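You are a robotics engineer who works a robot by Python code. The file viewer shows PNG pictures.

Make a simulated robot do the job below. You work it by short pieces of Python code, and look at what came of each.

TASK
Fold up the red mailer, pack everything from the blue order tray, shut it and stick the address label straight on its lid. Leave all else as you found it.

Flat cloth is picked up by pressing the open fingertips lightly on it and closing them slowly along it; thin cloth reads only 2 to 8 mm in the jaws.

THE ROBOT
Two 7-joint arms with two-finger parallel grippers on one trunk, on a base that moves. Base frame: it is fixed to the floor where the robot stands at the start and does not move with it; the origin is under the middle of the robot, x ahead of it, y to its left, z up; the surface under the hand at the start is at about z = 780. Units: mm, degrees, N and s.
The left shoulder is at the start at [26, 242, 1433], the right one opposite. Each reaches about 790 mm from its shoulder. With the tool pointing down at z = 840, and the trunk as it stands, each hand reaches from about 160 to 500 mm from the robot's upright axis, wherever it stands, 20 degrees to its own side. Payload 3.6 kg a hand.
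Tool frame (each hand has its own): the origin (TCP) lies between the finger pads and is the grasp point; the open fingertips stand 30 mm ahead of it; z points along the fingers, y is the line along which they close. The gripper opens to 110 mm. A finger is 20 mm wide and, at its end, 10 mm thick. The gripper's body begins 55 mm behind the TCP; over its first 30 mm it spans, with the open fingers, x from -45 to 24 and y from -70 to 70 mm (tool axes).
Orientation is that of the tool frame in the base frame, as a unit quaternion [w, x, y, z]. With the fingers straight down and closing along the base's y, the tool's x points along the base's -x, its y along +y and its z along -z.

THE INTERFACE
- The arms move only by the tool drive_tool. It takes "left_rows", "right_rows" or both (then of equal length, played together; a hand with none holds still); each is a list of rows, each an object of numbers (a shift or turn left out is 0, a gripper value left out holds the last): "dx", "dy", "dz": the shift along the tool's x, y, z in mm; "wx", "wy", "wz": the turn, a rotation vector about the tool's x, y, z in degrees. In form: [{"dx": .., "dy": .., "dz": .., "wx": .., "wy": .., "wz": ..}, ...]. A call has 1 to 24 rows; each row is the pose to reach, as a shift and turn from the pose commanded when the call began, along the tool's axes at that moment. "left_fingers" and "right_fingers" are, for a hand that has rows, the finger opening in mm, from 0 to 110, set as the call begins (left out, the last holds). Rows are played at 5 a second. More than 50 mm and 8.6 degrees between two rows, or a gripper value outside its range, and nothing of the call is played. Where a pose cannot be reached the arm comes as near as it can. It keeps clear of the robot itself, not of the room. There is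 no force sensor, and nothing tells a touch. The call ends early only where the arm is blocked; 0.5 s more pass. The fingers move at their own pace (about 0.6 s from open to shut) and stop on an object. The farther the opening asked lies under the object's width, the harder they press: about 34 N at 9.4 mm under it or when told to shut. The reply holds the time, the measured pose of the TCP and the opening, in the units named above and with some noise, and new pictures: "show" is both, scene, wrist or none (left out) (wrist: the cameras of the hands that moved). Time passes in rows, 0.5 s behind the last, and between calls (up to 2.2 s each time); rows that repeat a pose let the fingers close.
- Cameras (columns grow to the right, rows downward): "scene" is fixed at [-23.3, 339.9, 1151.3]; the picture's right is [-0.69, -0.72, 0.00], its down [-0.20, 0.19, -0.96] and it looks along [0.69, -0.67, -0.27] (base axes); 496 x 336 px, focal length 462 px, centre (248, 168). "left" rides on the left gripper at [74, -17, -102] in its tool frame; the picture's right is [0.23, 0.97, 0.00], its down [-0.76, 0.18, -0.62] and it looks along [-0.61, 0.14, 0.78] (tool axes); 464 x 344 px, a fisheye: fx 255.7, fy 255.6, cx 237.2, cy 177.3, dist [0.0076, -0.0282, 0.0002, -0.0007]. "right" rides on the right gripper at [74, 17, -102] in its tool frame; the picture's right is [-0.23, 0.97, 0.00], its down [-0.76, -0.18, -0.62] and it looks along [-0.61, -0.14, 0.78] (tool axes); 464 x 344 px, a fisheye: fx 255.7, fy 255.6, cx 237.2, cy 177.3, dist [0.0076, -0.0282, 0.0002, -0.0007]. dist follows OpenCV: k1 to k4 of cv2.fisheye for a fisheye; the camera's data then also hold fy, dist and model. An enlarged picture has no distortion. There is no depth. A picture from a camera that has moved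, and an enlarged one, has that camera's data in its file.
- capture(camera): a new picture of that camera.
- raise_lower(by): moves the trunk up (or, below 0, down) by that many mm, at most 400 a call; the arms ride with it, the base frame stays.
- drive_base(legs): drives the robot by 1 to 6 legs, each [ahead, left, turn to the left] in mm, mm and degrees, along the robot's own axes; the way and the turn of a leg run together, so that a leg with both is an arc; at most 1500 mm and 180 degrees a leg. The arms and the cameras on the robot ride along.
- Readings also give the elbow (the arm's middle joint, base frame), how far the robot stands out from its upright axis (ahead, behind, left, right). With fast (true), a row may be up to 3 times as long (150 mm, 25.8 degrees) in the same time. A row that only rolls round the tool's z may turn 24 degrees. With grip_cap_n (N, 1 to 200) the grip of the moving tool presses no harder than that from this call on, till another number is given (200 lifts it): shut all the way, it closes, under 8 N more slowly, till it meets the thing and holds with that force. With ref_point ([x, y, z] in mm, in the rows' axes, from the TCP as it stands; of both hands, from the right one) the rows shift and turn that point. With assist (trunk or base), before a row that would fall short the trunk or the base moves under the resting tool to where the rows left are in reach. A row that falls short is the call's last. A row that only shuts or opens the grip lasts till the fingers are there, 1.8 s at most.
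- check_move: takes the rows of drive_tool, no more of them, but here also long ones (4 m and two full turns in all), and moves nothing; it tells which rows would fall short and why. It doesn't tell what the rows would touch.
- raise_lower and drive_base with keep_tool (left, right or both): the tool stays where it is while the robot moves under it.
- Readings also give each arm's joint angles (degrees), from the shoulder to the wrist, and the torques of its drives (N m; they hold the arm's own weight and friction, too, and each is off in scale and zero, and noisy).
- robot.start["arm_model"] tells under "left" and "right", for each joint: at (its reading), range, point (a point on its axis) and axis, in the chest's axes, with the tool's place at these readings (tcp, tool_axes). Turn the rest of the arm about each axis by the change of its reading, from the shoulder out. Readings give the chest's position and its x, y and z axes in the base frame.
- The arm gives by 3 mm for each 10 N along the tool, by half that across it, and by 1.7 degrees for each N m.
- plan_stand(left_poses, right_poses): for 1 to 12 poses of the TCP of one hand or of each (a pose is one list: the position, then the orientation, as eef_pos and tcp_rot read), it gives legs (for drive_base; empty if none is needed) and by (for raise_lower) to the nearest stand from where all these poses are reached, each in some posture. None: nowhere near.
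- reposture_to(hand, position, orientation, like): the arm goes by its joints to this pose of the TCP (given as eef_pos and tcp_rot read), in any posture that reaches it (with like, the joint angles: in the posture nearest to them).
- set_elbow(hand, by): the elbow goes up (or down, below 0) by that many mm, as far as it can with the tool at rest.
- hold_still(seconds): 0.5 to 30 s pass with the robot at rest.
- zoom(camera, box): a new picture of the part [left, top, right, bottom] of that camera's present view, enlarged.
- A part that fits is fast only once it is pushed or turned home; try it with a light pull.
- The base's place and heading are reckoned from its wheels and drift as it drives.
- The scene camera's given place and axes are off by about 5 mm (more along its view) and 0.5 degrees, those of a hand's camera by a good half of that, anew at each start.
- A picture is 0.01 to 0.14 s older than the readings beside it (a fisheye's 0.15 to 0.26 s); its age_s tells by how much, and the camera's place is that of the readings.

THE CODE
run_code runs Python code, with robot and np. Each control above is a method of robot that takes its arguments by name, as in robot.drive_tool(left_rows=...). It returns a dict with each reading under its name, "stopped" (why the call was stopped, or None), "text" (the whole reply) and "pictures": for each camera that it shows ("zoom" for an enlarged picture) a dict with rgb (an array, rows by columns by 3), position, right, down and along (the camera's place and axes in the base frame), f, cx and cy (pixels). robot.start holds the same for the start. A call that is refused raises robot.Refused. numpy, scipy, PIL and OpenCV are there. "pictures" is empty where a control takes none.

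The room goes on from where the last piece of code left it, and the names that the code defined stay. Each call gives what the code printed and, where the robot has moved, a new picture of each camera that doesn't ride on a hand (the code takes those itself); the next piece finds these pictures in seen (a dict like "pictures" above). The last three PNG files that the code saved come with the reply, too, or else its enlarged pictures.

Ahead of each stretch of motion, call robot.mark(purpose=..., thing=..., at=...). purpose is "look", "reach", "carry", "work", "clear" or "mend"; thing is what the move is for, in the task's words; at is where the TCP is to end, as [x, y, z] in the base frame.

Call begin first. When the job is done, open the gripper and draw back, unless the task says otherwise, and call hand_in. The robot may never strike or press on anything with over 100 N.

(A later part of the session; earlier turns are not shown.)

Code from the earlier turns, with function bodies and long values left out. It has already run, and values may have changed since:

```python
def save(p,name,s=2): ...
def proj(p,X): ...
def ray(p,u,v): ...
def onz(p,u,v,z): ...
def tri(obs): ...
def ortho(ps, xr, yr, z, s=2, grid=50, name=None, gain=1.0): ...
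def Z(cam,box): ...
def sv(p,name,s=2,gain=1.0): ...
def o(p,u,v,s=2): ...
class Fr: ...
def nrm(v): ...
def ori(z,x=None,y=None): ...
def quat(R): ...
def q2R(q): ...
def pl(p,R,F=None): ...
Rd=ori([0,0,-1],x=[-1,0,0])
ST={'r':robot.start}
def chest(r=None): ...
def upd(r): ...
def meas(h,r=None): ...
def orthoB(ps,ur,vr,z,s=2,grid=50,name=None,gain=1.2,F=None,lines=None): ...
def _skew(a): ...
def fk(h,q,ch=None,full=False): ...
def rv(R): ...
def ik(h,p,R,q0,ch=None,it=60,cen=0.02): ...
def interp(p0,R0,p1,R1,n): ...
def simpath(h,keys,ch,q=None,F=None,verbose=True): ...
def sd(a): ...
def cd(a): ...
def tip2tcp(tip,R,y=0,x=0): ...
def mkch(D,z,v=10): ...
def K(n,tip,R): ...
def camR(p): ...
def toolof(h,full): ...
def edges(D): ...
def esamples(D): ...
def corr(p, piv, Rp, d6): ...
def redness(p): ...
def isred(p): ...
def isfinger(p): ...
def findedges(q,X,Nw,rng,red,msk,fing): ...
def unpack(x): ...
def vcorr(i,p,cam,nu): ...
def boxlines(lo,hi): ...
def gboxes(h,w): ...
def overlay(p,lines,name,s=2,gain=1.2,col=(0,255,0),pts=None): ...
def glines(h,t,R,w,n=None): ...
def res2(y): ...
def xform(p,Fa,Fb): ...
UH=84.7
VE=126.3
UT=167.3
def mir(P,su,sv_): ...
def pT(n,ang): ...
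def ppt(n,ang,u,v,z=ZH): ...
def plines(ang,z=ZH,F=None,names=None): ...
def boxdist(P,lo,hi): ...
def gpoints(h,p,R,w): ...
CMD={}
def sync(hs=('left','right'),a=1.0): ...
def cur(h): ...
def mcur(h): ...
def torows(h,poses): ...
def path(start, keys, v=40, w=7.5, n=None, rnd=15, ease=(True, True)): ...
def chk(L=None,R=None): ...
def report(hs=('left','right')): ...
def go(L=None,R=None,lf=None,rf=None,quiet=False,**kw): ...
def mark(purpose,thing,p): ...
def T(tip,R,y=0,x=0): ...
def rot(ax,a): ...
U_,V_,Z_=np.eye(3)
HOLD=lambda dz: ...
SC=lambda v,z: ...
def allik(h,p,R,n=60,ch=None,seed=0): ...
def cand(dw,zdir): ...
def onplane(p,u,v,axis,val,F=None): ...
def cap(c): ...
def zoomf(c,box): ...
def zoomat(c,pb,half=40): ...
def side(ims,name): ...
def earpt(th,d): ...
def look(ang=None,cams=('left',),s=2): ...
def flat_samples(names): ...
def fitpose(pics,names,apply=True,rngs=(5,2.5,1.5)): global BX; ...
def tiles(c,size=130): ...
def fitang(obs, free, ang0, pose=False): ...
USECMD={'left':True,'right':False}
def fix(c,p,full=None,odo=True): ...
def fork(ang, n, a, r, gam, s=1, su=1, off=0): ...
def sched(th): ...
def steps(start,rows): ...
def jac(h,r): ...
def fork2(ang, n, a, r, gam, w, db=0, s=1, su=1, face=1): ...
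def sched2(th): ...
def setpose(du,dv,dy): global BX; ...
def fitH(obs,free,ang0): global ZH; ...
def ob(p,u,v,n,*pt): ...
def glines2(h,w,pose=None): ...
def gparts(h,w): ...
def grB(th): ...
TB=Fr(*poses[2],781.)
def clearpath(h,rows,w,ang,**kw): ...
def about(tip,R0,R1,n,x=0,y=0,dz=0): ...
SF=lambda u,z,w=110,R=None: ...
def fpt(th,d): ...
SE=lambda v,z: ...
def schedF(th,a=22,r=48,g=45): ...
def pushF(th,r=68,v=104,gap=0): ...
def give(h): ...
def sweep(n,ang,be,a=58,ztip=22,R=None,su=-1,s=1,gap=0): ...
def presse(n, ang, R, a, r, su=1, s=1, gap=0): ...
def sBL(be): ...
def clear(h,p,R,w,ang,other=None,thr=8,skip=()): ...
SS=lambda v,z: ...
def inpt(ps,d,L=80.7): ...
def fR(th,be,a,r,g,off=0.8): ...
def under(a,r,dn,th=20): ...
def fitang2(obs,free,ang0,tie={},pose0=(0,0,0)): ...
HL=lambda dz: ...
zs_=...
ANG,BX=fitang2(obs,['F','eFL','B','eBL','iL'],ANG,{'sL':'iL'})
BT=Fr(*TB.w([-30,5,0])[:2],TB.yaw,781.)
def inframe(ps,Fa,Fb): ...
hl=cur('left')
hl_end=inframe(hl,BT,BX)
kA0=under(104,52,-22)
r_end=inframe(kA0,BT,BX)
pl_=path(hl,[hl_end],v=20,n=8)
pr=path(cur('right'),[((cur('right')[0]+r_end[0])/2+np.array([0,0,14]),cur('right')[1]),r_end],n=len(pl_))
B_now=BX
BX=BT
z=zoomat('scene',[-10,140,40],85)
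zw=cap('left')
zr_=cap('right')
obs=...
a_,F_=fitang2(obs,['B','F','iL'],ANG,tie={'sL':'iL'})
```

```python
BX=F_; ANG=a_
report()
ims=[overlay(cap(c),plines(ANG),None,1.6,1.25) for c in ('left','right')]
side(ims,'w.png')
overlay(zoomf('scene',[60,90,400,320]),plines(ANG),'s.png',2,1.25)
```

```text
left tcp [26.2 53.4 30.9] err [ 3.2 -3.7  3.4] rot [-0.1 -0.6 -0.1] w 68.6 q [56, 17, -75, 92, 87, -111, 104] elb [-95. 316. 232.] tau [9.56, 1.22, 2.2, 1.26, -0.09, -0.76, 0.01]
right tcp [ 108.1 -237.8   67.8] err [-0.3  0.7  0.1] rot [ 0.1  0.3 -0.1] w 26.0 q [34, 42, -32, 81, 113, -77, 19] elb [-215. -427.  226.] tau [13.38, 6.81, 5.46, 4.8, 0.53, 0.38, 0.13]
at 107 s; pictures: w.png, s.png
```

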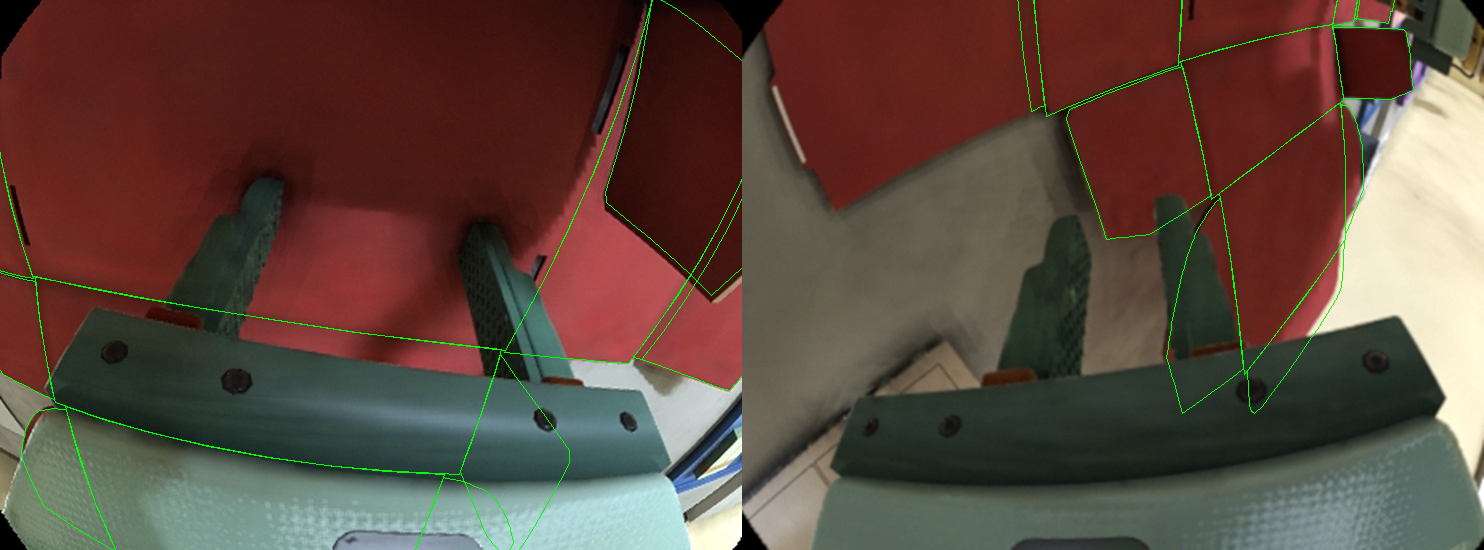

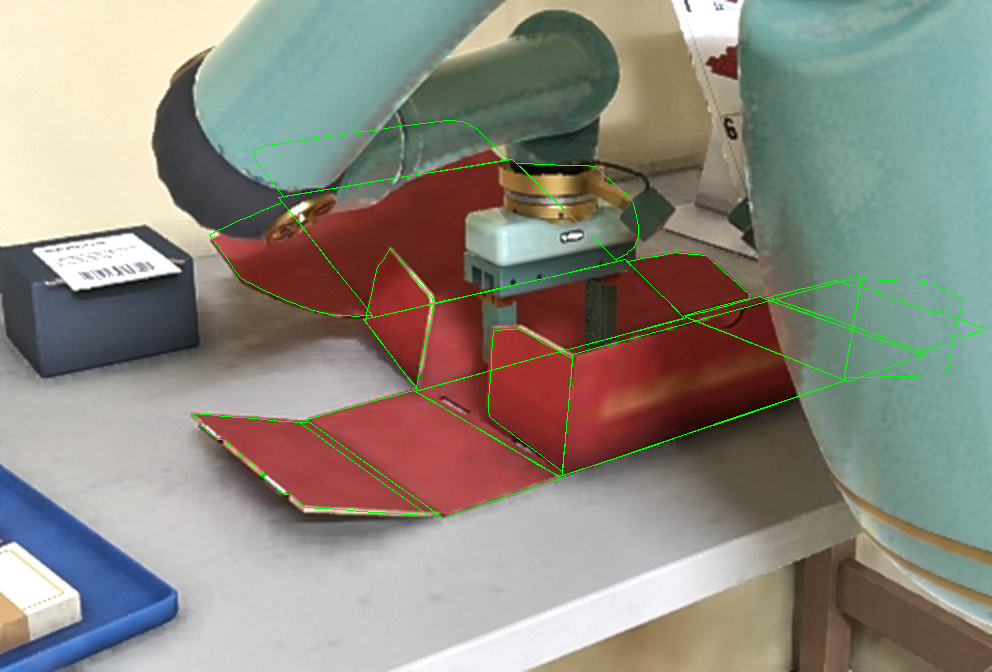

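```python
th0=22
Rp,_=pT('eBR',{'B':th0}); 
Re=fR(th0,45,50,50,0)[1]
def lowtip(th,be_tool,be,a_under,r,g,y=-13):
    # lower pad touches ear's free edge a_under mm behind its tip
    R=fR(th,be_tool,50,r,g)[1]; e=ppt('eBR',{'B':th,'eBR':be},UH+r,-(VE+79),0.1)
    return T(e+R[:,2]*a_under,R,y=y)
k=[under(90,58,9,th0),lowtip(th0,45,0,12.5,58,0),lowtip(23,45,12,12.5,58,0),lowtip(24,46,25,14,58,2),lowtip(25,46,37,18,57,6),fR(26,46,45,52,15),fR(28,45,18,46,27)]
st=cur('right'); print(st)
for kk,(th,be) in zip(k,[(22,0),(22,0),(23,12),(24,25),(25,37),(26,38),(28,37)]):
    print(kk[0].round(1),clear('right',*kk,26,dict(ANG,B=th,eBR=be),other=('left',*cur('left'),70),thr=6))
up=[fR(th,be,18,46,27) for th,be in zip(np.linspace(28,88,9),np.linspace(45,45,9))]
for kk,th in zip(up,np.linspace(28,88,9)):
    print(th,kk[0].round(1),clear('right',*kk,3,dict(ANG,B=th,eBR=45),other=('left',*cur('left'),70),thr=8,skip=('eBR',)), clear('left',*cur('left'),70,dict(ANG,B=th,eBR=45),thr=15,skip=('floor','table')))
_=simpath('right',[(str(i),*kk) for i,kk in enumerate(k+up)],chest())
for be in (20,30,60,75):
    _=simpath('right',[(str(be),*fR(88,be,18,46,27))],chest(),q=_[-1])
```

```text
(array([ 108.3, -238.4,   67.7]), array([[-1. , -0.2,  0.2],
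       [-0. ,  0.7,  0.7],
       [-0.3,  0.7, -0.7]]))
[ 131.  -228.3   41.8] {('f-', 'table'): 3.3}
[ 130.9 -208.5   41.9] {('f-', 'eBR'): -0.4, ('f-', 'table'): 3.4}
[ 123.8 -207.    57.9] {('f-', 'eBR'): -0.3}
[ 116.8 -200.2   73.4] {('f-', 'eBR'): -0.2}
[ 110.4 -189.2   84.2] {('f-', 'eBR'): -0.1}
[ 115.1 -177.7   75.5] {('f-', 'eBR'): 0.5}
[ 122.5 -157.9   57.4] {('f-', 'eBR'): 0.7}
28.0 [ 122.5 -157.9   57.4] {} {('rail', 'eBL'): 14.7}
35.5 [ 114.9 -157.9   61.9] {} {('rail', 'eBL'): 13.8}
43.0 [ 106.7 -157.9   65.3] {} {('rail', 'eBL'): 12.5}
50.5 [  98.2 -157.9   67.6] {} {('rail', 'eBL'): 11.5}
58.0 [  89.5 -157.9   68.8] {} {('rail', 'eBL'): 11.3, ('body', 'eBL'): 10.7}
65.5 [  80.6 -157.9   68.9] {} {('rail', 'eBL'): 10.9, ('body', 'eBL'): 12.8}
73.0 [  71.9 -157.9   67.8] {} {('rail', 'eBL'): 10.6}
80.5 [  63.3 -157.9   65.5] {} {('rail', 'eBL'): 10.6}
88.0 [  55.2 -157.9   62.2] {} {('rail', 'eBL'): 10.9}
0            err   0.0 [ 34.  35. -29.  74. 109. -76.  11.] elbow [-204. -398.  206.] wrist [  81. -363.  166.]
1            err   0.0 [ 33.  33. -28.  75. 105. -76.  13.] elbow [-203. -388.  199.] wrist [  81. -343.  167.]
2            err   0.0 [ 31.  34. -26.  81. 104. -76.  16.] elbow [-213. -395.  198.] wrist [  71. -341.  182.]
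3            err   0.0 [ 31.  35. -27.  86. 103. -78.  22.] elbow [-214. -400.  201.] wrist [  67. -332.  201.]
4            err   0.0 [ 33.  36. -28.  88. 104. -82.  26.] elbow [-207. -401.  205.] wrist [  71. -320.  216.]
5            err   0.0 [ 40.  32. -33.  80. 108. -91.  28.] elbow [-177. -384.  214.] wrist [ 101. -305.  216.]
6            err   0.0 [  48.   25.  -39.   65.  112. -102.   26.] elbow [-137. -349.  226.] wrist [ 142. -278.  204.]
7            err   0.0 [  48.   25.  -38.   65.  112. -102.   26.] elbow [-137. -348.  225.] wrist [ 142. -278.  204.]
8            err   0.0 [ 43.  28. -36.  76. 106. -96.  24.] elbow [-161. -364.  213.] wrist [ 116. -278.  209.]
9            err   0.0 [ 37.  30. -33.  84. 101. -90.  20.] elbow [-184. -376.  203.] wrist [  88. -278.  212.]
10           err   0.0 [ 32.  32. -31.  91.  94. -83.  16.] elbow [-208. -384.  193.] wrist [  61. -278.  210.]
11           err   0.0 [ 26.  33. -28.  97.  88. -76.  11.] elbow [-232. -389.  184.] wrist [  34. -278.  205.]
12           err   0.0 [ 21.  34. -25. 102.  82. -69.   5.] elbow [-258. -392.  176.] wrist [   7. -278.  197.]
13           err   0.0 [ 15.  33. -23. 106.  77. -62.  -3.] elbow [-283. -391.  168.] wrist [ -17. -278.  185.]
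14           err   0.0 [  9.  32. -20. 108.  73. -54. -12.] elbow [-308. -387.  162.] wrist [ -40. -278.  170.]
15           err   0.0 [  4.  32. -19. 109.  72. -45. -23.] elbow [-331. -383.  158.] wrist [ -61. -278.  153.]
20           err   0.0 [ 21.  37. -27.  90. 114. -64. -53.] elbow [-259. -407.  186.] wrist [  17. -327.  150.]
30           err   0.0 [ 14.  37. -24.  99. 100. -53. -44.] elbow [-289. -408.  179.] wrist [ -17. -312.  151.]
60           err   0.0 [ -3.  22. -17. 116.  41. -45.   0.] elbow [-366. -336.  136.] wrist [ -95. -233.  154.]
75           err   0.0 [ -8.   5. -13. 118.  17. -48.  10.] elbow [-397. -247.  122.] wrist [-117. -182.  155.]
at 107 s; pictures: none, as the robot has not moved
```

```python
rows=path(st,[under(95,58,5,th0),k[0],k[1]],v=22,w=6,rnd=8)
rows+=path(k[1],k[2:],v=22,w=6,rnd=10)
print(len(rows),steps(st,rows))
mark('reach','back wall of the red mailer',k[-1][0])
ok=go(R=rows,rf=26)
USECMD['right']=True
ANG.update(eBR=37)
look(ANG,('right','left'))
```

```text
13 (np.float64(19.660633855677354), np.float64(5.3959412061273895))
t 109.5 ["right joints allow a turn about the tool's z of: [160.0, -200.0]"]
left tcp [25.5 54.7 31.1] err [ 2.5 -2.4  3.6] rot [-0.1 -0.3  0.1] w 68.7 q [56, 18, -75, 92, 87, -111, 104] elb [-95. 316. 232.] tau [9.76, 0.61, 2.58, 1.53, -0.21, -0.34, -0.07]
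right tcp [ 122.6 -156.9   59.2] err [0.1 1.  1.8] rot [ 0.4 -0.1  0.1] w 26.2 q [51, 28, -46, 66, 116, -96, 24] elb [-134. -362.  239.] tau [16.64, 2.68, 4.63, 5.41, 0.7, 0.35, 0.16]
at 110 s; pictures: scene, w.png
```

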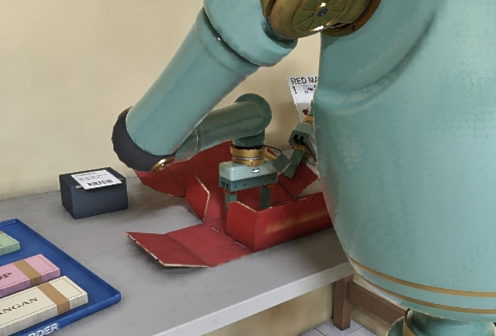

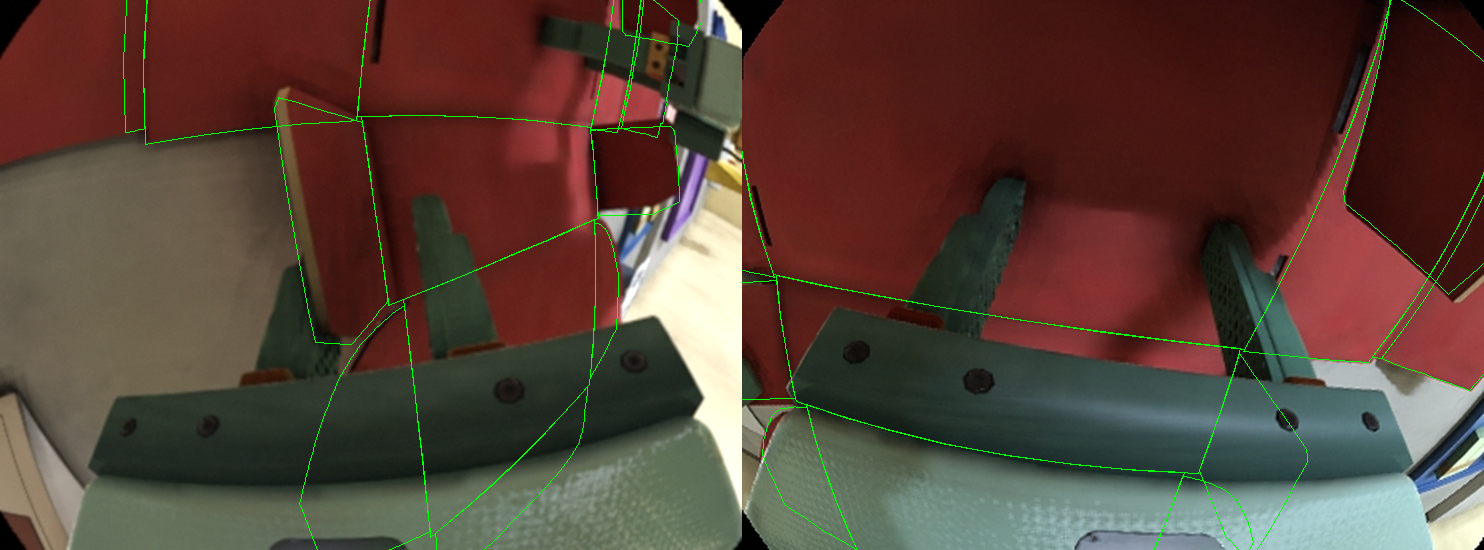

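```python
zr=zoomf('right',[140,30,340,230])
im=overlay(zr,plines(dict(ANG,B=22,eBR=39)),'w.png',2,1.5)
print(im.size)
for th in (22,24,26):
    for w in (26,10,3): print(th,w,clear('right',*fR(th,45,18,46,27),w,dict(ANG,B=th,eBR=45),thr=10,skip=('eBR',)))
```

```text
(928, 928)
22 26 {}
22 10 {}
22 3 {}
24 26 {}
24 10 {}
24 3 {}
26 26 {}
26 10 {}
26 3 {}
at 110 s; pictures: w.png
```

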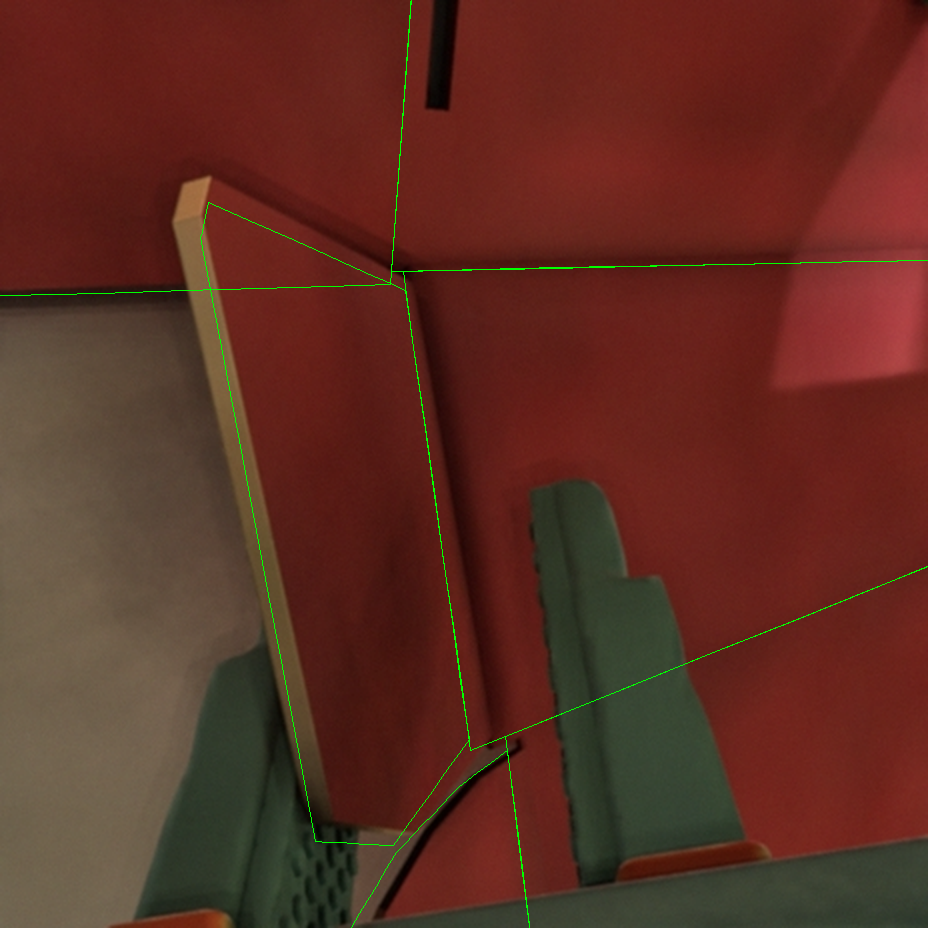

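```python
obs=[ob(zr,197,181,'eBR',87.6,-202,1.5),ob(zr,189,222,'eBR',91,-205.2,1.5),ob(zr,320,826,'eBR',149.2,-205.2,1.5),ob(zr,490,746,'B',167.3,-126.3,2),ob(zr,437,109,'floor',61.8,-121.9,2.5)]
a1,_F=fitang2(obs,['B','eBR'],ANG)
print(fitang(obs,['B','eBR'],ANG))
```

```text
{'B': 24.3, 'eBR': 38.5, 'du': -2.8, 'dv': -1.5, 'dyaw': 0.9} res [0.3 0.3 0.5 0.5 0.9]
{'B': 24.5, 'eBR': 38.4} res [0.2 0.8 0.3 1.7 0.9]
[24.5 38.4]
at 110 s; pictures: none, as the robot has not moved
```

```python
g0=fR(25,45,18,46,27)
mark('work','back wall of the red mailer',fR(88,45,18,46,27)[0])
ok=go(R=[g0,g0],rf=0,grip_cap_n=200)
if ok and give('right')<5 and 0.5<ST['r']['right_grip_width']+1<6:
    ths=25+(88-25)*np.cumsum([.35,.7]+[1]*8+[.7,.35])/10.1
    rows=[fR(t,45,18,46,27) for t in ths]; print(steps(g0,rows))
    ok=go(R=rows)
    ANG.update(B=88,eBR=45)
look(ANG,('right','left'))
```

```text
t 110.2 ["right joints allow a turn about the tool's z of: [160.0, -200.0]"]
left tcp [25.6 54.8 31.1] err [ 2.6 -2.3  3.6] rot [ 0.  -0.5  0.1] w 68.7 q [56, 18, -75, 92, 87, -111, 104] elb [-95. 316. 232.] tau [9.48, 0.5, 2.19, 1.83, -0.01, -0.34, -0.08]
right tcp [ 124.5 -158.9   56.1] err [-0.9 -1.   0.7] rot [ 0.7  0.2 -0. ] w 2.2 q [53, 26, -47, 60, 119, -99, 24] elb [-122. -351.  239.] tau [15.8, 2.95, 4.12, 4.55, 0.27, 0.15, 0.04]
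(np.float64(7.343815265367341), np.float64(6.237623762376255))
t 113.1 ["right joints allow a turn about the tool's z of: [200.0, -320.0]"]
left tcp [25.9 55.2 31.1] err [ 2.8 -1.9  3.6] rot [ 0.  -0.5  0. ] w 68.6 q [56, 18, -75, 92, 87, -111, 104] elb [-94. 317. 234.] tau [9.22, -0.11, 2.61, 2.05, 0.04, -0.1, 0.0]
right tcp [  55.3 -157.4   62.1] err [ 0.2  0.5 -0.1] rot [0.6 0.4 0.1] w 2.2 q [8, 39, -27, 109, 70, -36, -18] elb [-315. -412.  180.] tau [7.64, 4.99, 4.14, 6.93, 0.11, 0.37, -0.07]
at 113 s; pictures: scene, w.png
```

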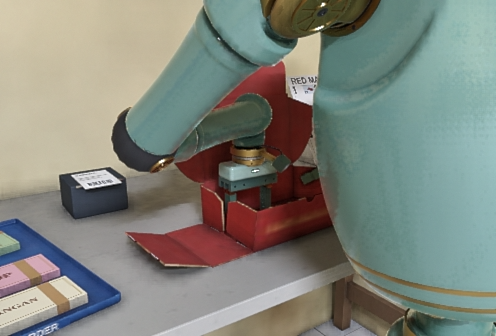

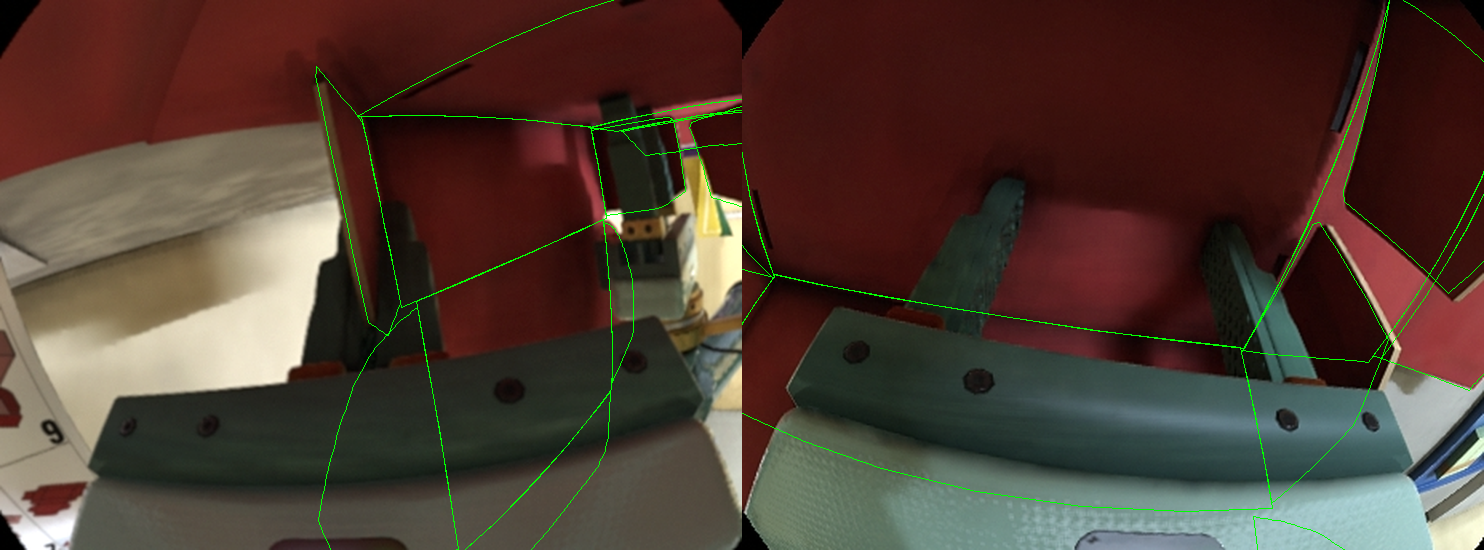

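```python
z=zoomf('scene',[120,170,300,292])
overlay(z,plines(ANG),'s.png',2,1.3)
zw=zoomf('left',[290,20,464,250])
overlay(zw,plines(ANG),'w.png',2,1.6)
zr=zoomf('right',[330,20,464,190])
overlay(zr,plines(ANG),'r.png',2,1.6)
```

```text
at 113 s; pictures: s.png, w.png, r.png
```

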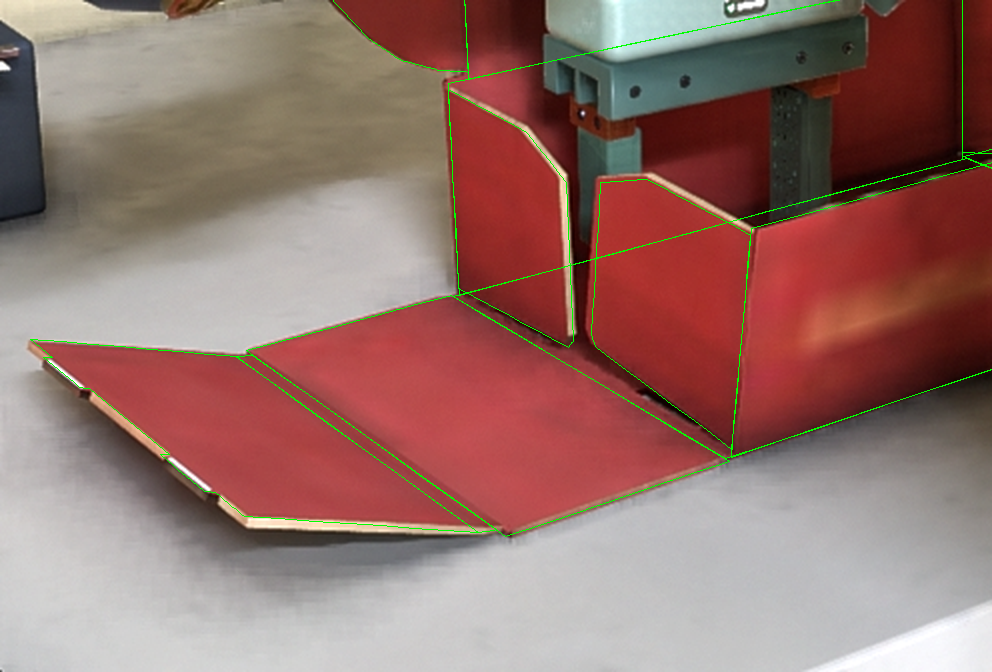

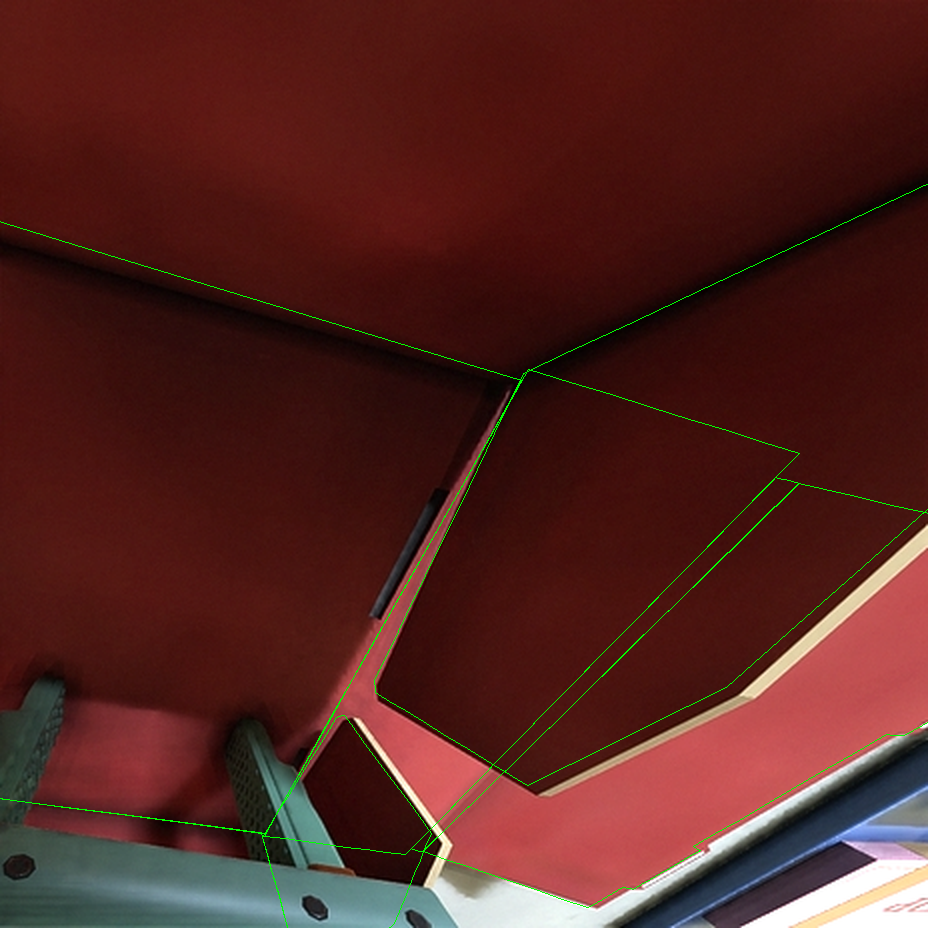

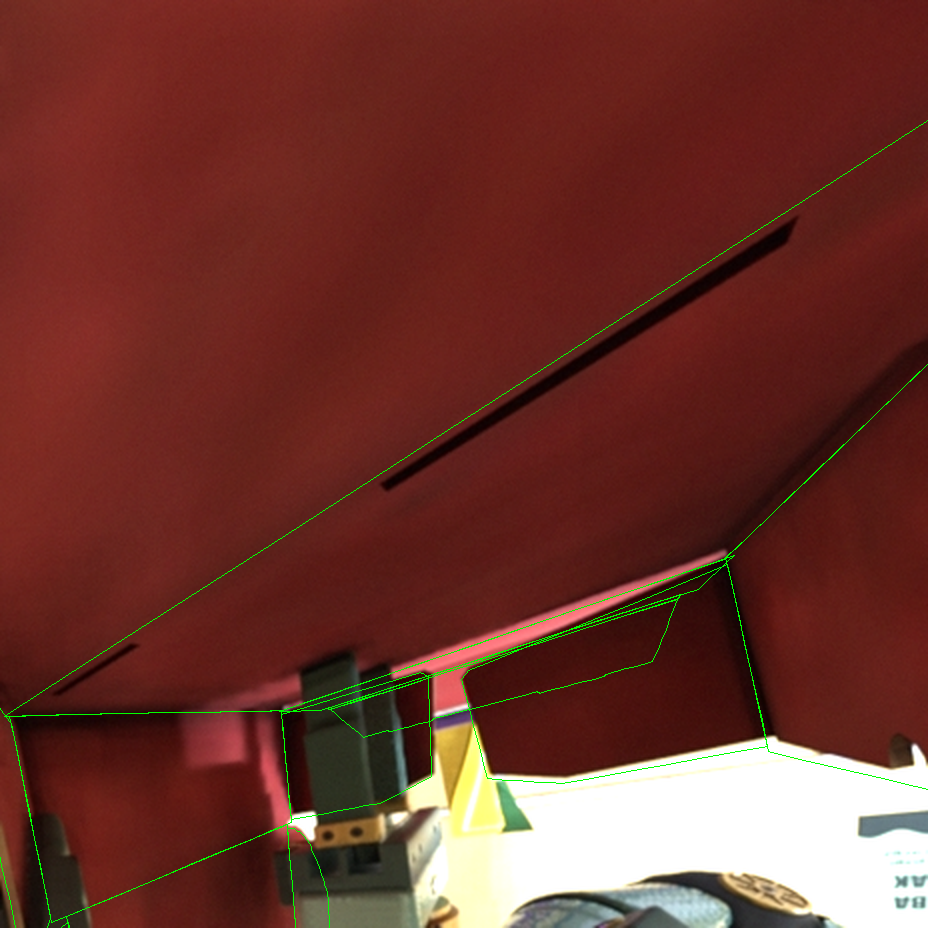

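```python
def Rtau(tau,s=1): return rot(U_,-s*tau)@Rd     # wrist leaning outward (to side s)
print(Rtau(45).round(2))
def chain(to,t,s=1):
    S='L' if s>0 else 'R'; return {'o'+S:to,'s'+S:t,'i'+S:t}
def rollpose(to,t,tau,sc,u=3,s=1):
    # closed tips: inner back corner touches the inner wall's underside at sc from its crease
    S='L' if s>0 else 'R'; R=Rtau(tau,s); c=ppt('i'+S,chain(to,t,s),u,s*(219.8+sc),0.1)
    return (c-R@np.array([0,-s*8.8,29.2]),R)
def edgepose(to,t,tau,d,u=3,s=1,gap=0):
    S='L' if s>0 else 'R'; R=Rtau(tau,s); c=ppt('i'+S,chain(to,t,s),u,s*300.2,0.1)
    return (c-R@np.array([0,-s*(10.3+gap),30-d]),R)
SA=[(0,10.1),(5,14),(12,18),(22,20),(35,20.5),(51,21),(68,23),(80,24),(89.5,25)]
kA=[edgepose(0,10.1,45,14),edgepose(5,14,45,15),rollpose(12,18,45,65),rollpose(22,20,45,58),rollpose(35,20.5,45,44),rollpose(51,21,45,33),rollpose(68,23,43,28),rollpose(80,24,41,29),rollpose(89.5,25,40,30)]
sync(('left',),0)
L0=cur('left'); print(L0[0])
e0=kA[0]
app=[(L0[0]+[-4,2,60],Rd),T([10,85,118],Rtau(4)),T([5,160,125],Rtau(18)),T([3,285,75],Rtau(41)),(e0[0]+[0,20,10],Rtau(45)),(e0[0]+[0,10,0],Rtau(45)),e0]
rowsA0=path(L0,app,v=40,w=7.5,rnd=15)
print(len(rowsA0))
oth=('right',*cur('right'),3)
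clearpath('left',rowsA0[:4],70,ANG,other=oth,thr=9)
print('--');clearpath('left',rowsA0[4:],10,ANG,other=oth,thr=9)
for kk,(a,b) in zip(kA,SA): print(kk[0].round(1),clear('left',*kk,0,dict(ANG,**chain(a,b)),other=oth,thr=8))
def strad(tau,vp,zp,w,u=3,s=1): return T([u,s*vp,zp],Rtau(tau,s),y=s*w/2)
kB=[strad(40,133.4,87.9,60),strad(20,133.5,80,60),strad(0,134,71,60),strad(0,137,58,60),strad(0,143,46,60)]
kC=[strad(0,125.3,22,0)]
for kk in kB: 
    t=kk[0]+kk[1]@np.array([0,-30,30.]); print(kk[0].round(1),'inner tip',t.round(1),'s',np.hypot(t[1]-123,t[2]-89).round(1))
_=simpath('left',[(str(i),*kk) for i,kk in enumerate(app+kA[1:]+kB+kC)],chest())
```

```text
[[-1.   0.   0. ]
 [ 0.   0.7 -0.7]
 [ 0.  -0.7 -0.7]]
[23.  57.1 27.5]
13
0 [22. 58. 41.] {('f+', 'floor'): 8.2, ('f-', 'floor'): 8.2}
--
7 [  3. 327.  37.] {('f-', 'iL'): 1.9, ('f+', 'table'): 4.9, ('rail', 'packs'): 5.0}
8 [  3. 314.  33.] {('f-', 'iL'): -4.8, ('f+', 'table'): 1.3, ('rail', 'tray'): 11.0, ('rail', 'packs'): 12.7, ('body', 'packs'): 10.9}
[  3.  314.2  33.1] {('f-', 'iL'): 0.3, ('f+', 'table'): 4.9, ('rail', 'tray'): 11.0, ('rail', 'packs'): 12.7, ('body', 'packs'): 10.9}
[  3.  305.2  57. ] {('f-', 'iL'): 0.3}
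[  3.  288.5  84.2] {('f-', 'iL'): -1.2}
[  3.  267.3 102.6] {('f-', 'iL'): -0.8}
[  3.  240.5 112.2] {('f+', 'iL'): 7.5, ('f-', 'iL'): 0.1}
[  3.  210.4 121. ] {('f+', 'iL'): 5.5, ('f-', 'iL'): 0.5}
[  3.  176.4 128. ] {('f+', 'iL'): 2.9, ('f-', 'iL'): -0.3}
[  3.  150.7 131.2] {('f+', 'iL'): 1.2, ('f-', 'iL'): -1.1}
[  3.  130.2 129.4] {('f+', 'iL'): -0.8, ('f-', 'iL'): -0.9}
[  3.  129.7 130.2] inner tip [  3.   87.4 126.5] s 51.7
[  3.  115.6 118.5] inner tip [  3.   77.1 100.5] s 47.3
[  3. 104. 101.] inner tip [ 3. 74. 71.] s 52.2
[  3. 107.  88.] inner tip [ 3. 77. 58.] s 55.5
[  3. 113.  76.] inner tip [ 3. 83. 46.] s 58.7
0            err   0.0 [  66.   21.  -81.  100.   98. -113.  115.] elbow [-68. 335. 279.] wrist [ 19.  59. 278.]
1            err   0.0 [  76.   30.  -83.  112.  107. -109.  116.] elbow [-61. 381. 330.] wrist [ 10. 100. 337.]
2            err   0.0 [ 67.  52. -73. 120. 105. -91.  92.] elbow [-136.  481.  330.] wrist [  5. 228. 334.]
3            err   0.0 [ 40.  72. -57. 103. 130. -67.  30.] elbow [-245.  543.  338.] wrist [  3. 429. 241.]
4            err   0.0 [ 26.  65. -43.  89. 134. -73.  18.] elbow [-256.  528.  293.] wrist [  3. 469. 177.]
5            err   0.0 [ 20.  59. -34.  89. 129. -78.  21.] elbow [-263.  515.  267.] wrist [  3. 459. 167.]
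6            err   0.0 [ 17.  56. -28.  90. 125. -81.  25.] elbow [-268.  506.  251.] wrist [  3. 449. 167.]
7            err   0.0 [ 15.  56. -24.  95. 124. -84.  31.] elbow [-272.  507.  252.] wrist [  3. 440. 191.]
8            err   0.0 [ 15.  56. -22. 101. 123. -85.  38.] elbow [-271.  508.  253.] wrist [  3. 423. 219.]
9            err   0.0 [ 17.  55. -21. 105. 122. -86.  44.] elbow [-267.  505.  251.] wrist [  3. 402. 237.]
10           err   0.0 [ 19.  53. -23. 108. 119. -86.  50.] elbow [-259.  498.  244.] wrist [  3. 375. 247.]
11           err   0.0 [ 22.  51. -26. 111. 115. -86.  56.] elbow [-248.  488.  237.] wrist [  3. 345. 255.]
12           err   0.0 [ 27.  48. -31. 114. 110. -86.  64.] elbow [-229.  476.  231.] wrist [  3. 306. 267.]
13           err   0.0 [ 31.  45. -36. 116. 106. -87.  70.] elbow [-212.  464.  227.] wrist [  3. 275. 275.]
14           err   0.0 [ 33.  43. -40. 116. 102. -87.  74.] elbow [-200.  452.  223.] wrist [  3. 252. 275.]
15           err   0.0 [ 34.  44. -41. 116. 102. -86.  74.] elbow [-198.  454.  226.] wrist [  3. 252. 276.]
16           err   0.0 [  50.   39.  -59.  116.   97. -102.   97.] elbow [-140.  428.  250.] wrist [  3. 181. 297.]
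17           err   0.0 [  67.   30.  -81.  110.  101. -113.  116.] elbow [-79. 382. 292.] wrist [  3. 104. 291.]
18           err   0.0 [  69.   31.  -85.  109.   98. -108.  113.] elbow [-77. 384. 298.] wrist [  3. 107. 278.]
19           err   0.0 [  69.   32.  -87.  109.   96. -104.  111.] elbow [-79. 389. 298.] wrist [  3. 113. 266.]
20           err   0.0 [  66.   33.  -88.  107.   92. -101.  107.] elbow [-89. 396. 287.] wrist [  3. 125. 242.]
at 113 s; pictures: none, as the robot has not moved
```

```python
SA=[(0,10.1),(6,14.5),(14,19),(25,21),(37,21),(52,21.5),(68,23),(80,24),(89.5,25)]
kA=[edgepose(0,10.1,40,14),edgepose(6,14.5,40,15),rollpose(14,19,40,65),rollpose(25,21,40,58),rollpose(37,21,40,44),rollpose(52,21.5,40,33),rollpose(68,23,40,28),rollpose(80,24,40,29),rollpose(89.5,25,40,30)]
e0=kA[0]; pre=(e0[0]+[0,17,6],Rtau(40))
app=[(L0[0]+[-4,2,60],Rd),T([10,85,120],Rtau(4)),T([5,160,127],Rtau(18)),T([3,290,70],Rtau(37)),pre]
rows=path(L0,app,v=42,w=7.5,rnd=24); print(len(rows),steps(L0,rows))
clearpath('left',rows[:3],70,ANG,other=oth,thr=7); print('-'); clearpath('left',rows[3:],0,ANG,other=oth,thr=9); print(clear('left',*e0,0,ANG,thr=9))
mark('reach','left side wall of the red mailer',pre[0])
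ok=go(L=rows,lf=0)
USECMD['left']=False
look(ANG,('left','right'))
z=zoomf('scene',[90,180,270,302]); overlay(z,plines(ANG)+glines2('left',0),'s.png',2,1.3)
```

```text
12 (np.float64(41.186868495153746), np.float64(6.8714448260588386))
-
7 [  3. 325.  54.] {('f-', 'iL'): 6.3}
8 [  3. 331.  41.] {('rail', 'packs'): 12.7}
{('f-', 'iL'): 0.2, ('f+', 'table'): 5.3}
t 116.0 ["left joints allow a turn about the tool's z of: [220.0, -150.0]"]
left tcp [  4.  328.5  42.7] err [ 1.  -2.3  2. ] rot [ 0.4 -0.2  0.1] w 0.0 q [21, 62, -35, 93, 124, -76, 27] elb [-262.  523.  281.] tau [9.41, 9.58, 5.3, 3.22, 0.45, 0.34, 0.03]
right tcp [  55.1 -156.9   63.2] err [-0.1  1.   1. ] rot [0.5 0.5 0.1] w 2.2 q [8, 39, -27, 108, 70, -36, -18] elb [-313. -411.  179.] tau [8.1, 5.11, 4.04, 5.69, -0.04, 0.44, -0.12]
at 116 s; pictures: scene, w.png, s.png
```

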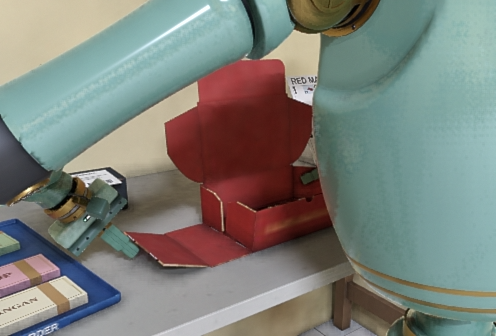

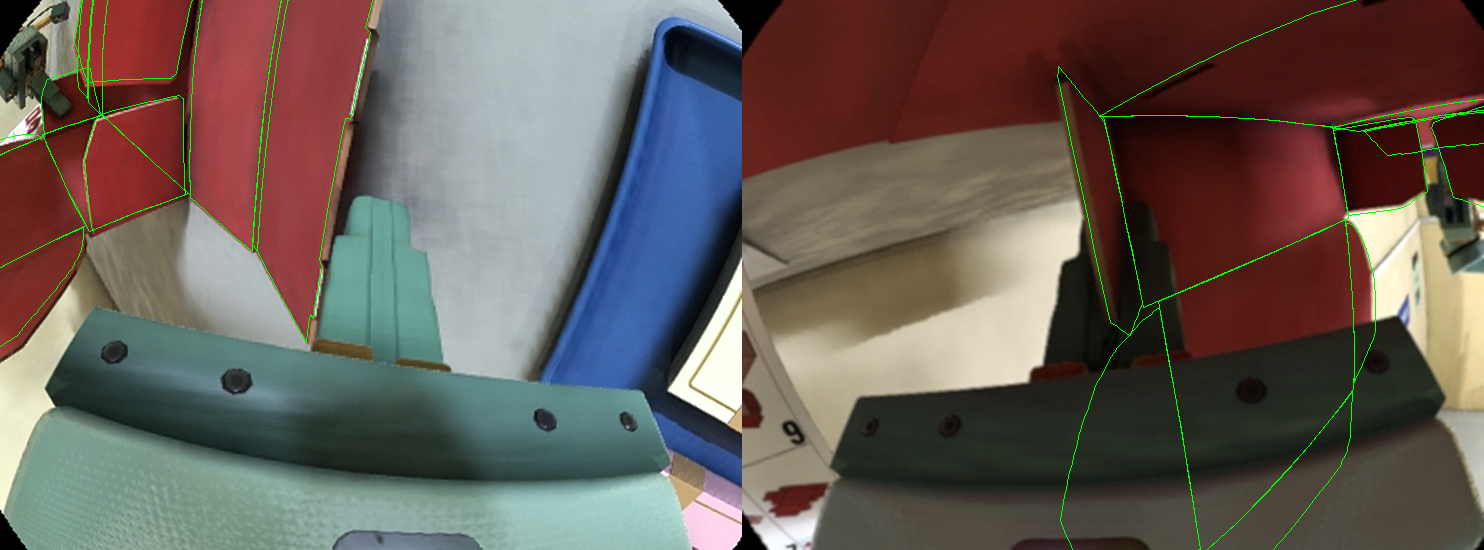

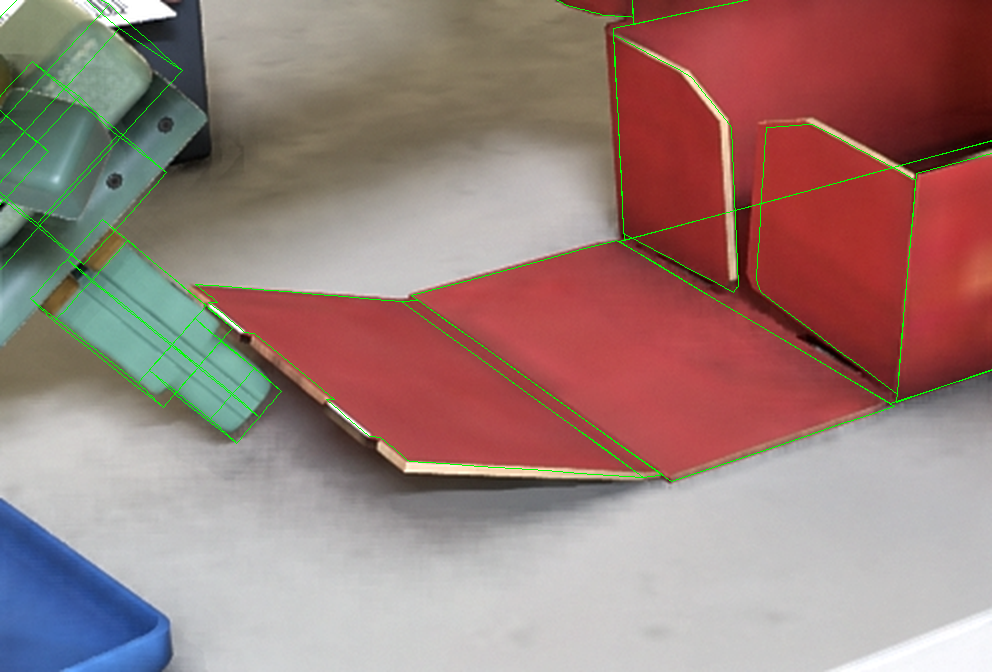

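```python
def nudge(h,d):
    p,R=CMD[h]; CMD[h]=(p+BX.R@np.array(d,float),R)
nudge('left',[1.5,-2.2,2.0])
st=cur('left')
rows=path(st,[(e0[0]+[0,9,0],Rtau(40))]+kA,v=26,w=6,rnd=8); print(len(rows),steps(st,rows))
mark('work','left side wall of the red mailer',kA[-1][0])
ok=go(L=rows)
ANG.update(chain(89.5,25))
USECMD['left']=True
look(ANG,('left','right'))
z=zoomf('scene',[120,140,300,262]); overlay(z,plines(ANG),'s.png',2,1.3)
```

```text
12 (np.float64(24.154350216425147), np.float64(7.661423951875234e-15))
t 118.7 ["left joints allow a turn about the tool's z of: [250.0, -100.0]"]
left tcp [  3.9 130.7 129.2] err [ 0.9  0.5 -0.2] rot [ 0.5 -0.3  0.1] w 0.0 q [39, 47, -48, 116, 102, -80, 73] elb [-188.  465.  245.] tau [10.35, 2.66, 4.59, 3.59, 0.39, 0.53, -0.03]
right tcp [  55.1 -156.9   63.2] err [-0.1  1.   1. ] rot [0.5 0.5 0.1] w 2.2 q [8, 39, -27, 109, 70, -36, -18] elb [-315. -414.  180.] tau [7.81, 4.98, 3.82, 5.7, -0.13, 0.23, 0.0]
at 119 s; pictures: scene, w.png, s.png
```

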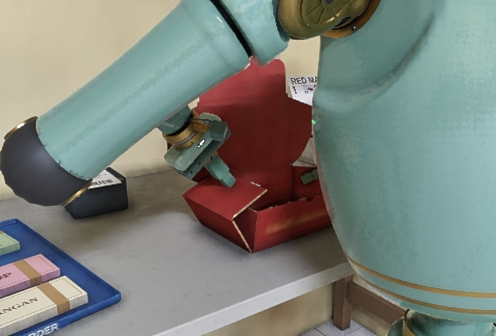

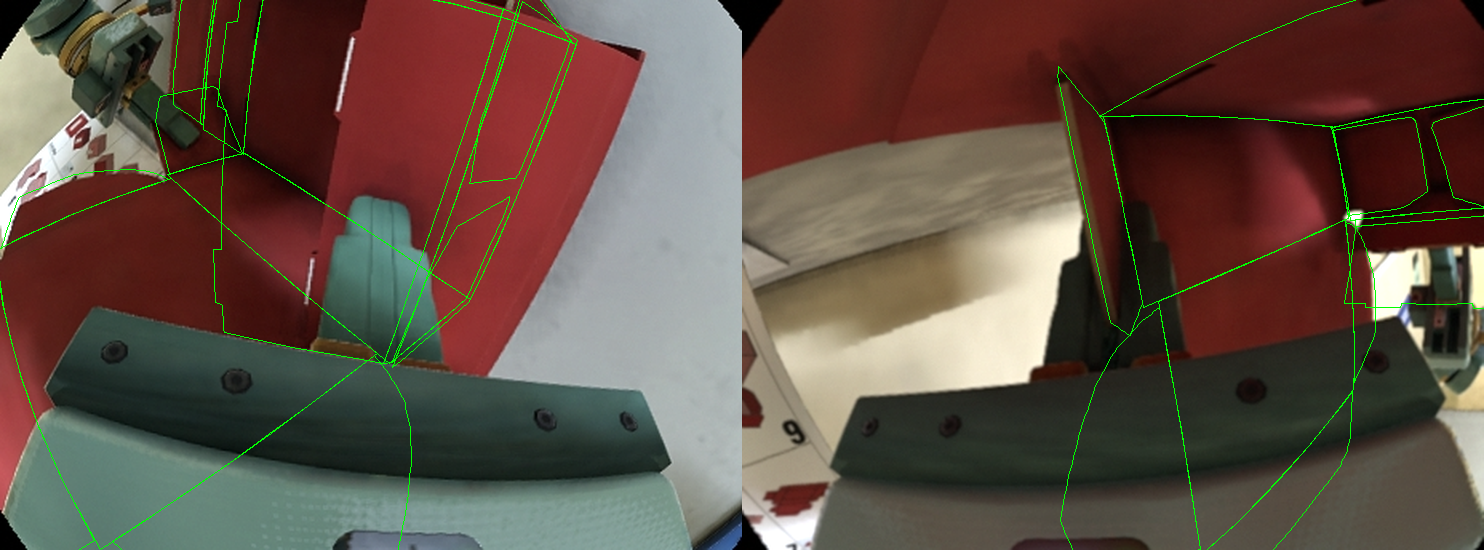

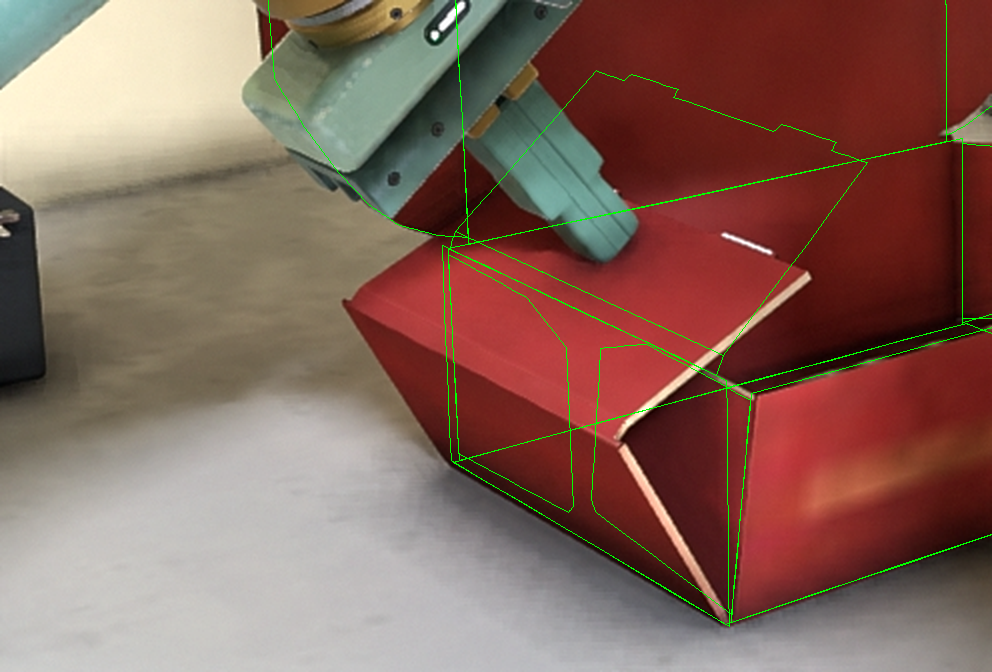

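```python
zw=cap('left')
obs=[ob(z,621,444,'oL',-86.7,213.2,1.5),ob(z,346,302,'oL',86.7,213.2,1.5),ob(z,808,275,'iL',-78.4,300,1.5),ob(z,748,243,'iL',-44.5,303,0.5),(zw,642/1.6,52/1.6,'oL',(-86.7,213.2,1)),(zw,346/1.6,73/1.6,'iL',(-44.5,303,0.5)),(zw,309/1.6,280/1.6,'iL',(44.5,303,0.5))]
a1,_F=fitang2(obs,['oL','iL'],ANG,tie={'sL':'iL'})
print(fitang(obs,['oL','sL','iL'],a1))
ANG.update({k:a1[k] for k in ('oL','sL','iL')})
p,R=cur('left'); Rp,tp=pT('iL',ANG)
for y in (-8.5,0,8.5): print(y,(Rp.T@(p+R@np.array([0,y,29.3])-tp)-[0,219.8,0]).round(1))
overlay(z,plines(ANG,names=['oL','sL','iL']),'s.png',2,1.3)
```

```text
{'oL': 59.6, 'iL': 49.1, 'du': -1.2, 'dv': -2.9, 'dyaw': -0.1} res [1.4 2.4 0.8 0.2 0.5 1.2 0.7]
{'oL': 60.6, 'sL': 94.0, 'iL': 1.5} res [0.6 2.4 0.3 0.5 1.4 1.5 0.2]
[60.6 94.   1.5]
-8.5 [ 3.  71.6 -3.4]
0 [ 3.  63.5 -0.8]
8.5 [ 3.  55.4  1.8]
at 119 s; pictures: s.png
```

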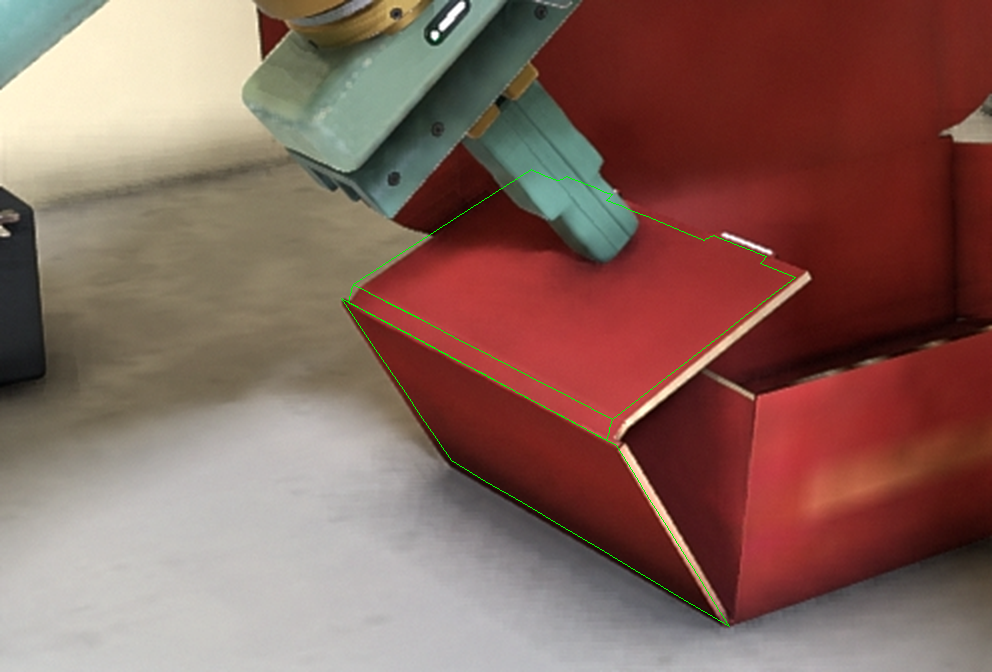

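```python
a2=dict(ANG,oL=60.6,sL=94,iL=1.5)
z2=zoomf('scene',[215,178,277,220]); overlay(z2,[],'s.png',2,1.5)
zw2=zoomf('left',[330,0,430,100]); overlay(zw2,[],'w.png',1.6,1.5)
zr2=zoomf('right',[350,100,440,190]); overlay(zr2,plines(a2,names=['oL','sL','iL']),'r.png',1.6,2.0)
```

```text
at 119 s; pictures: s.png, w.png, r.png
```

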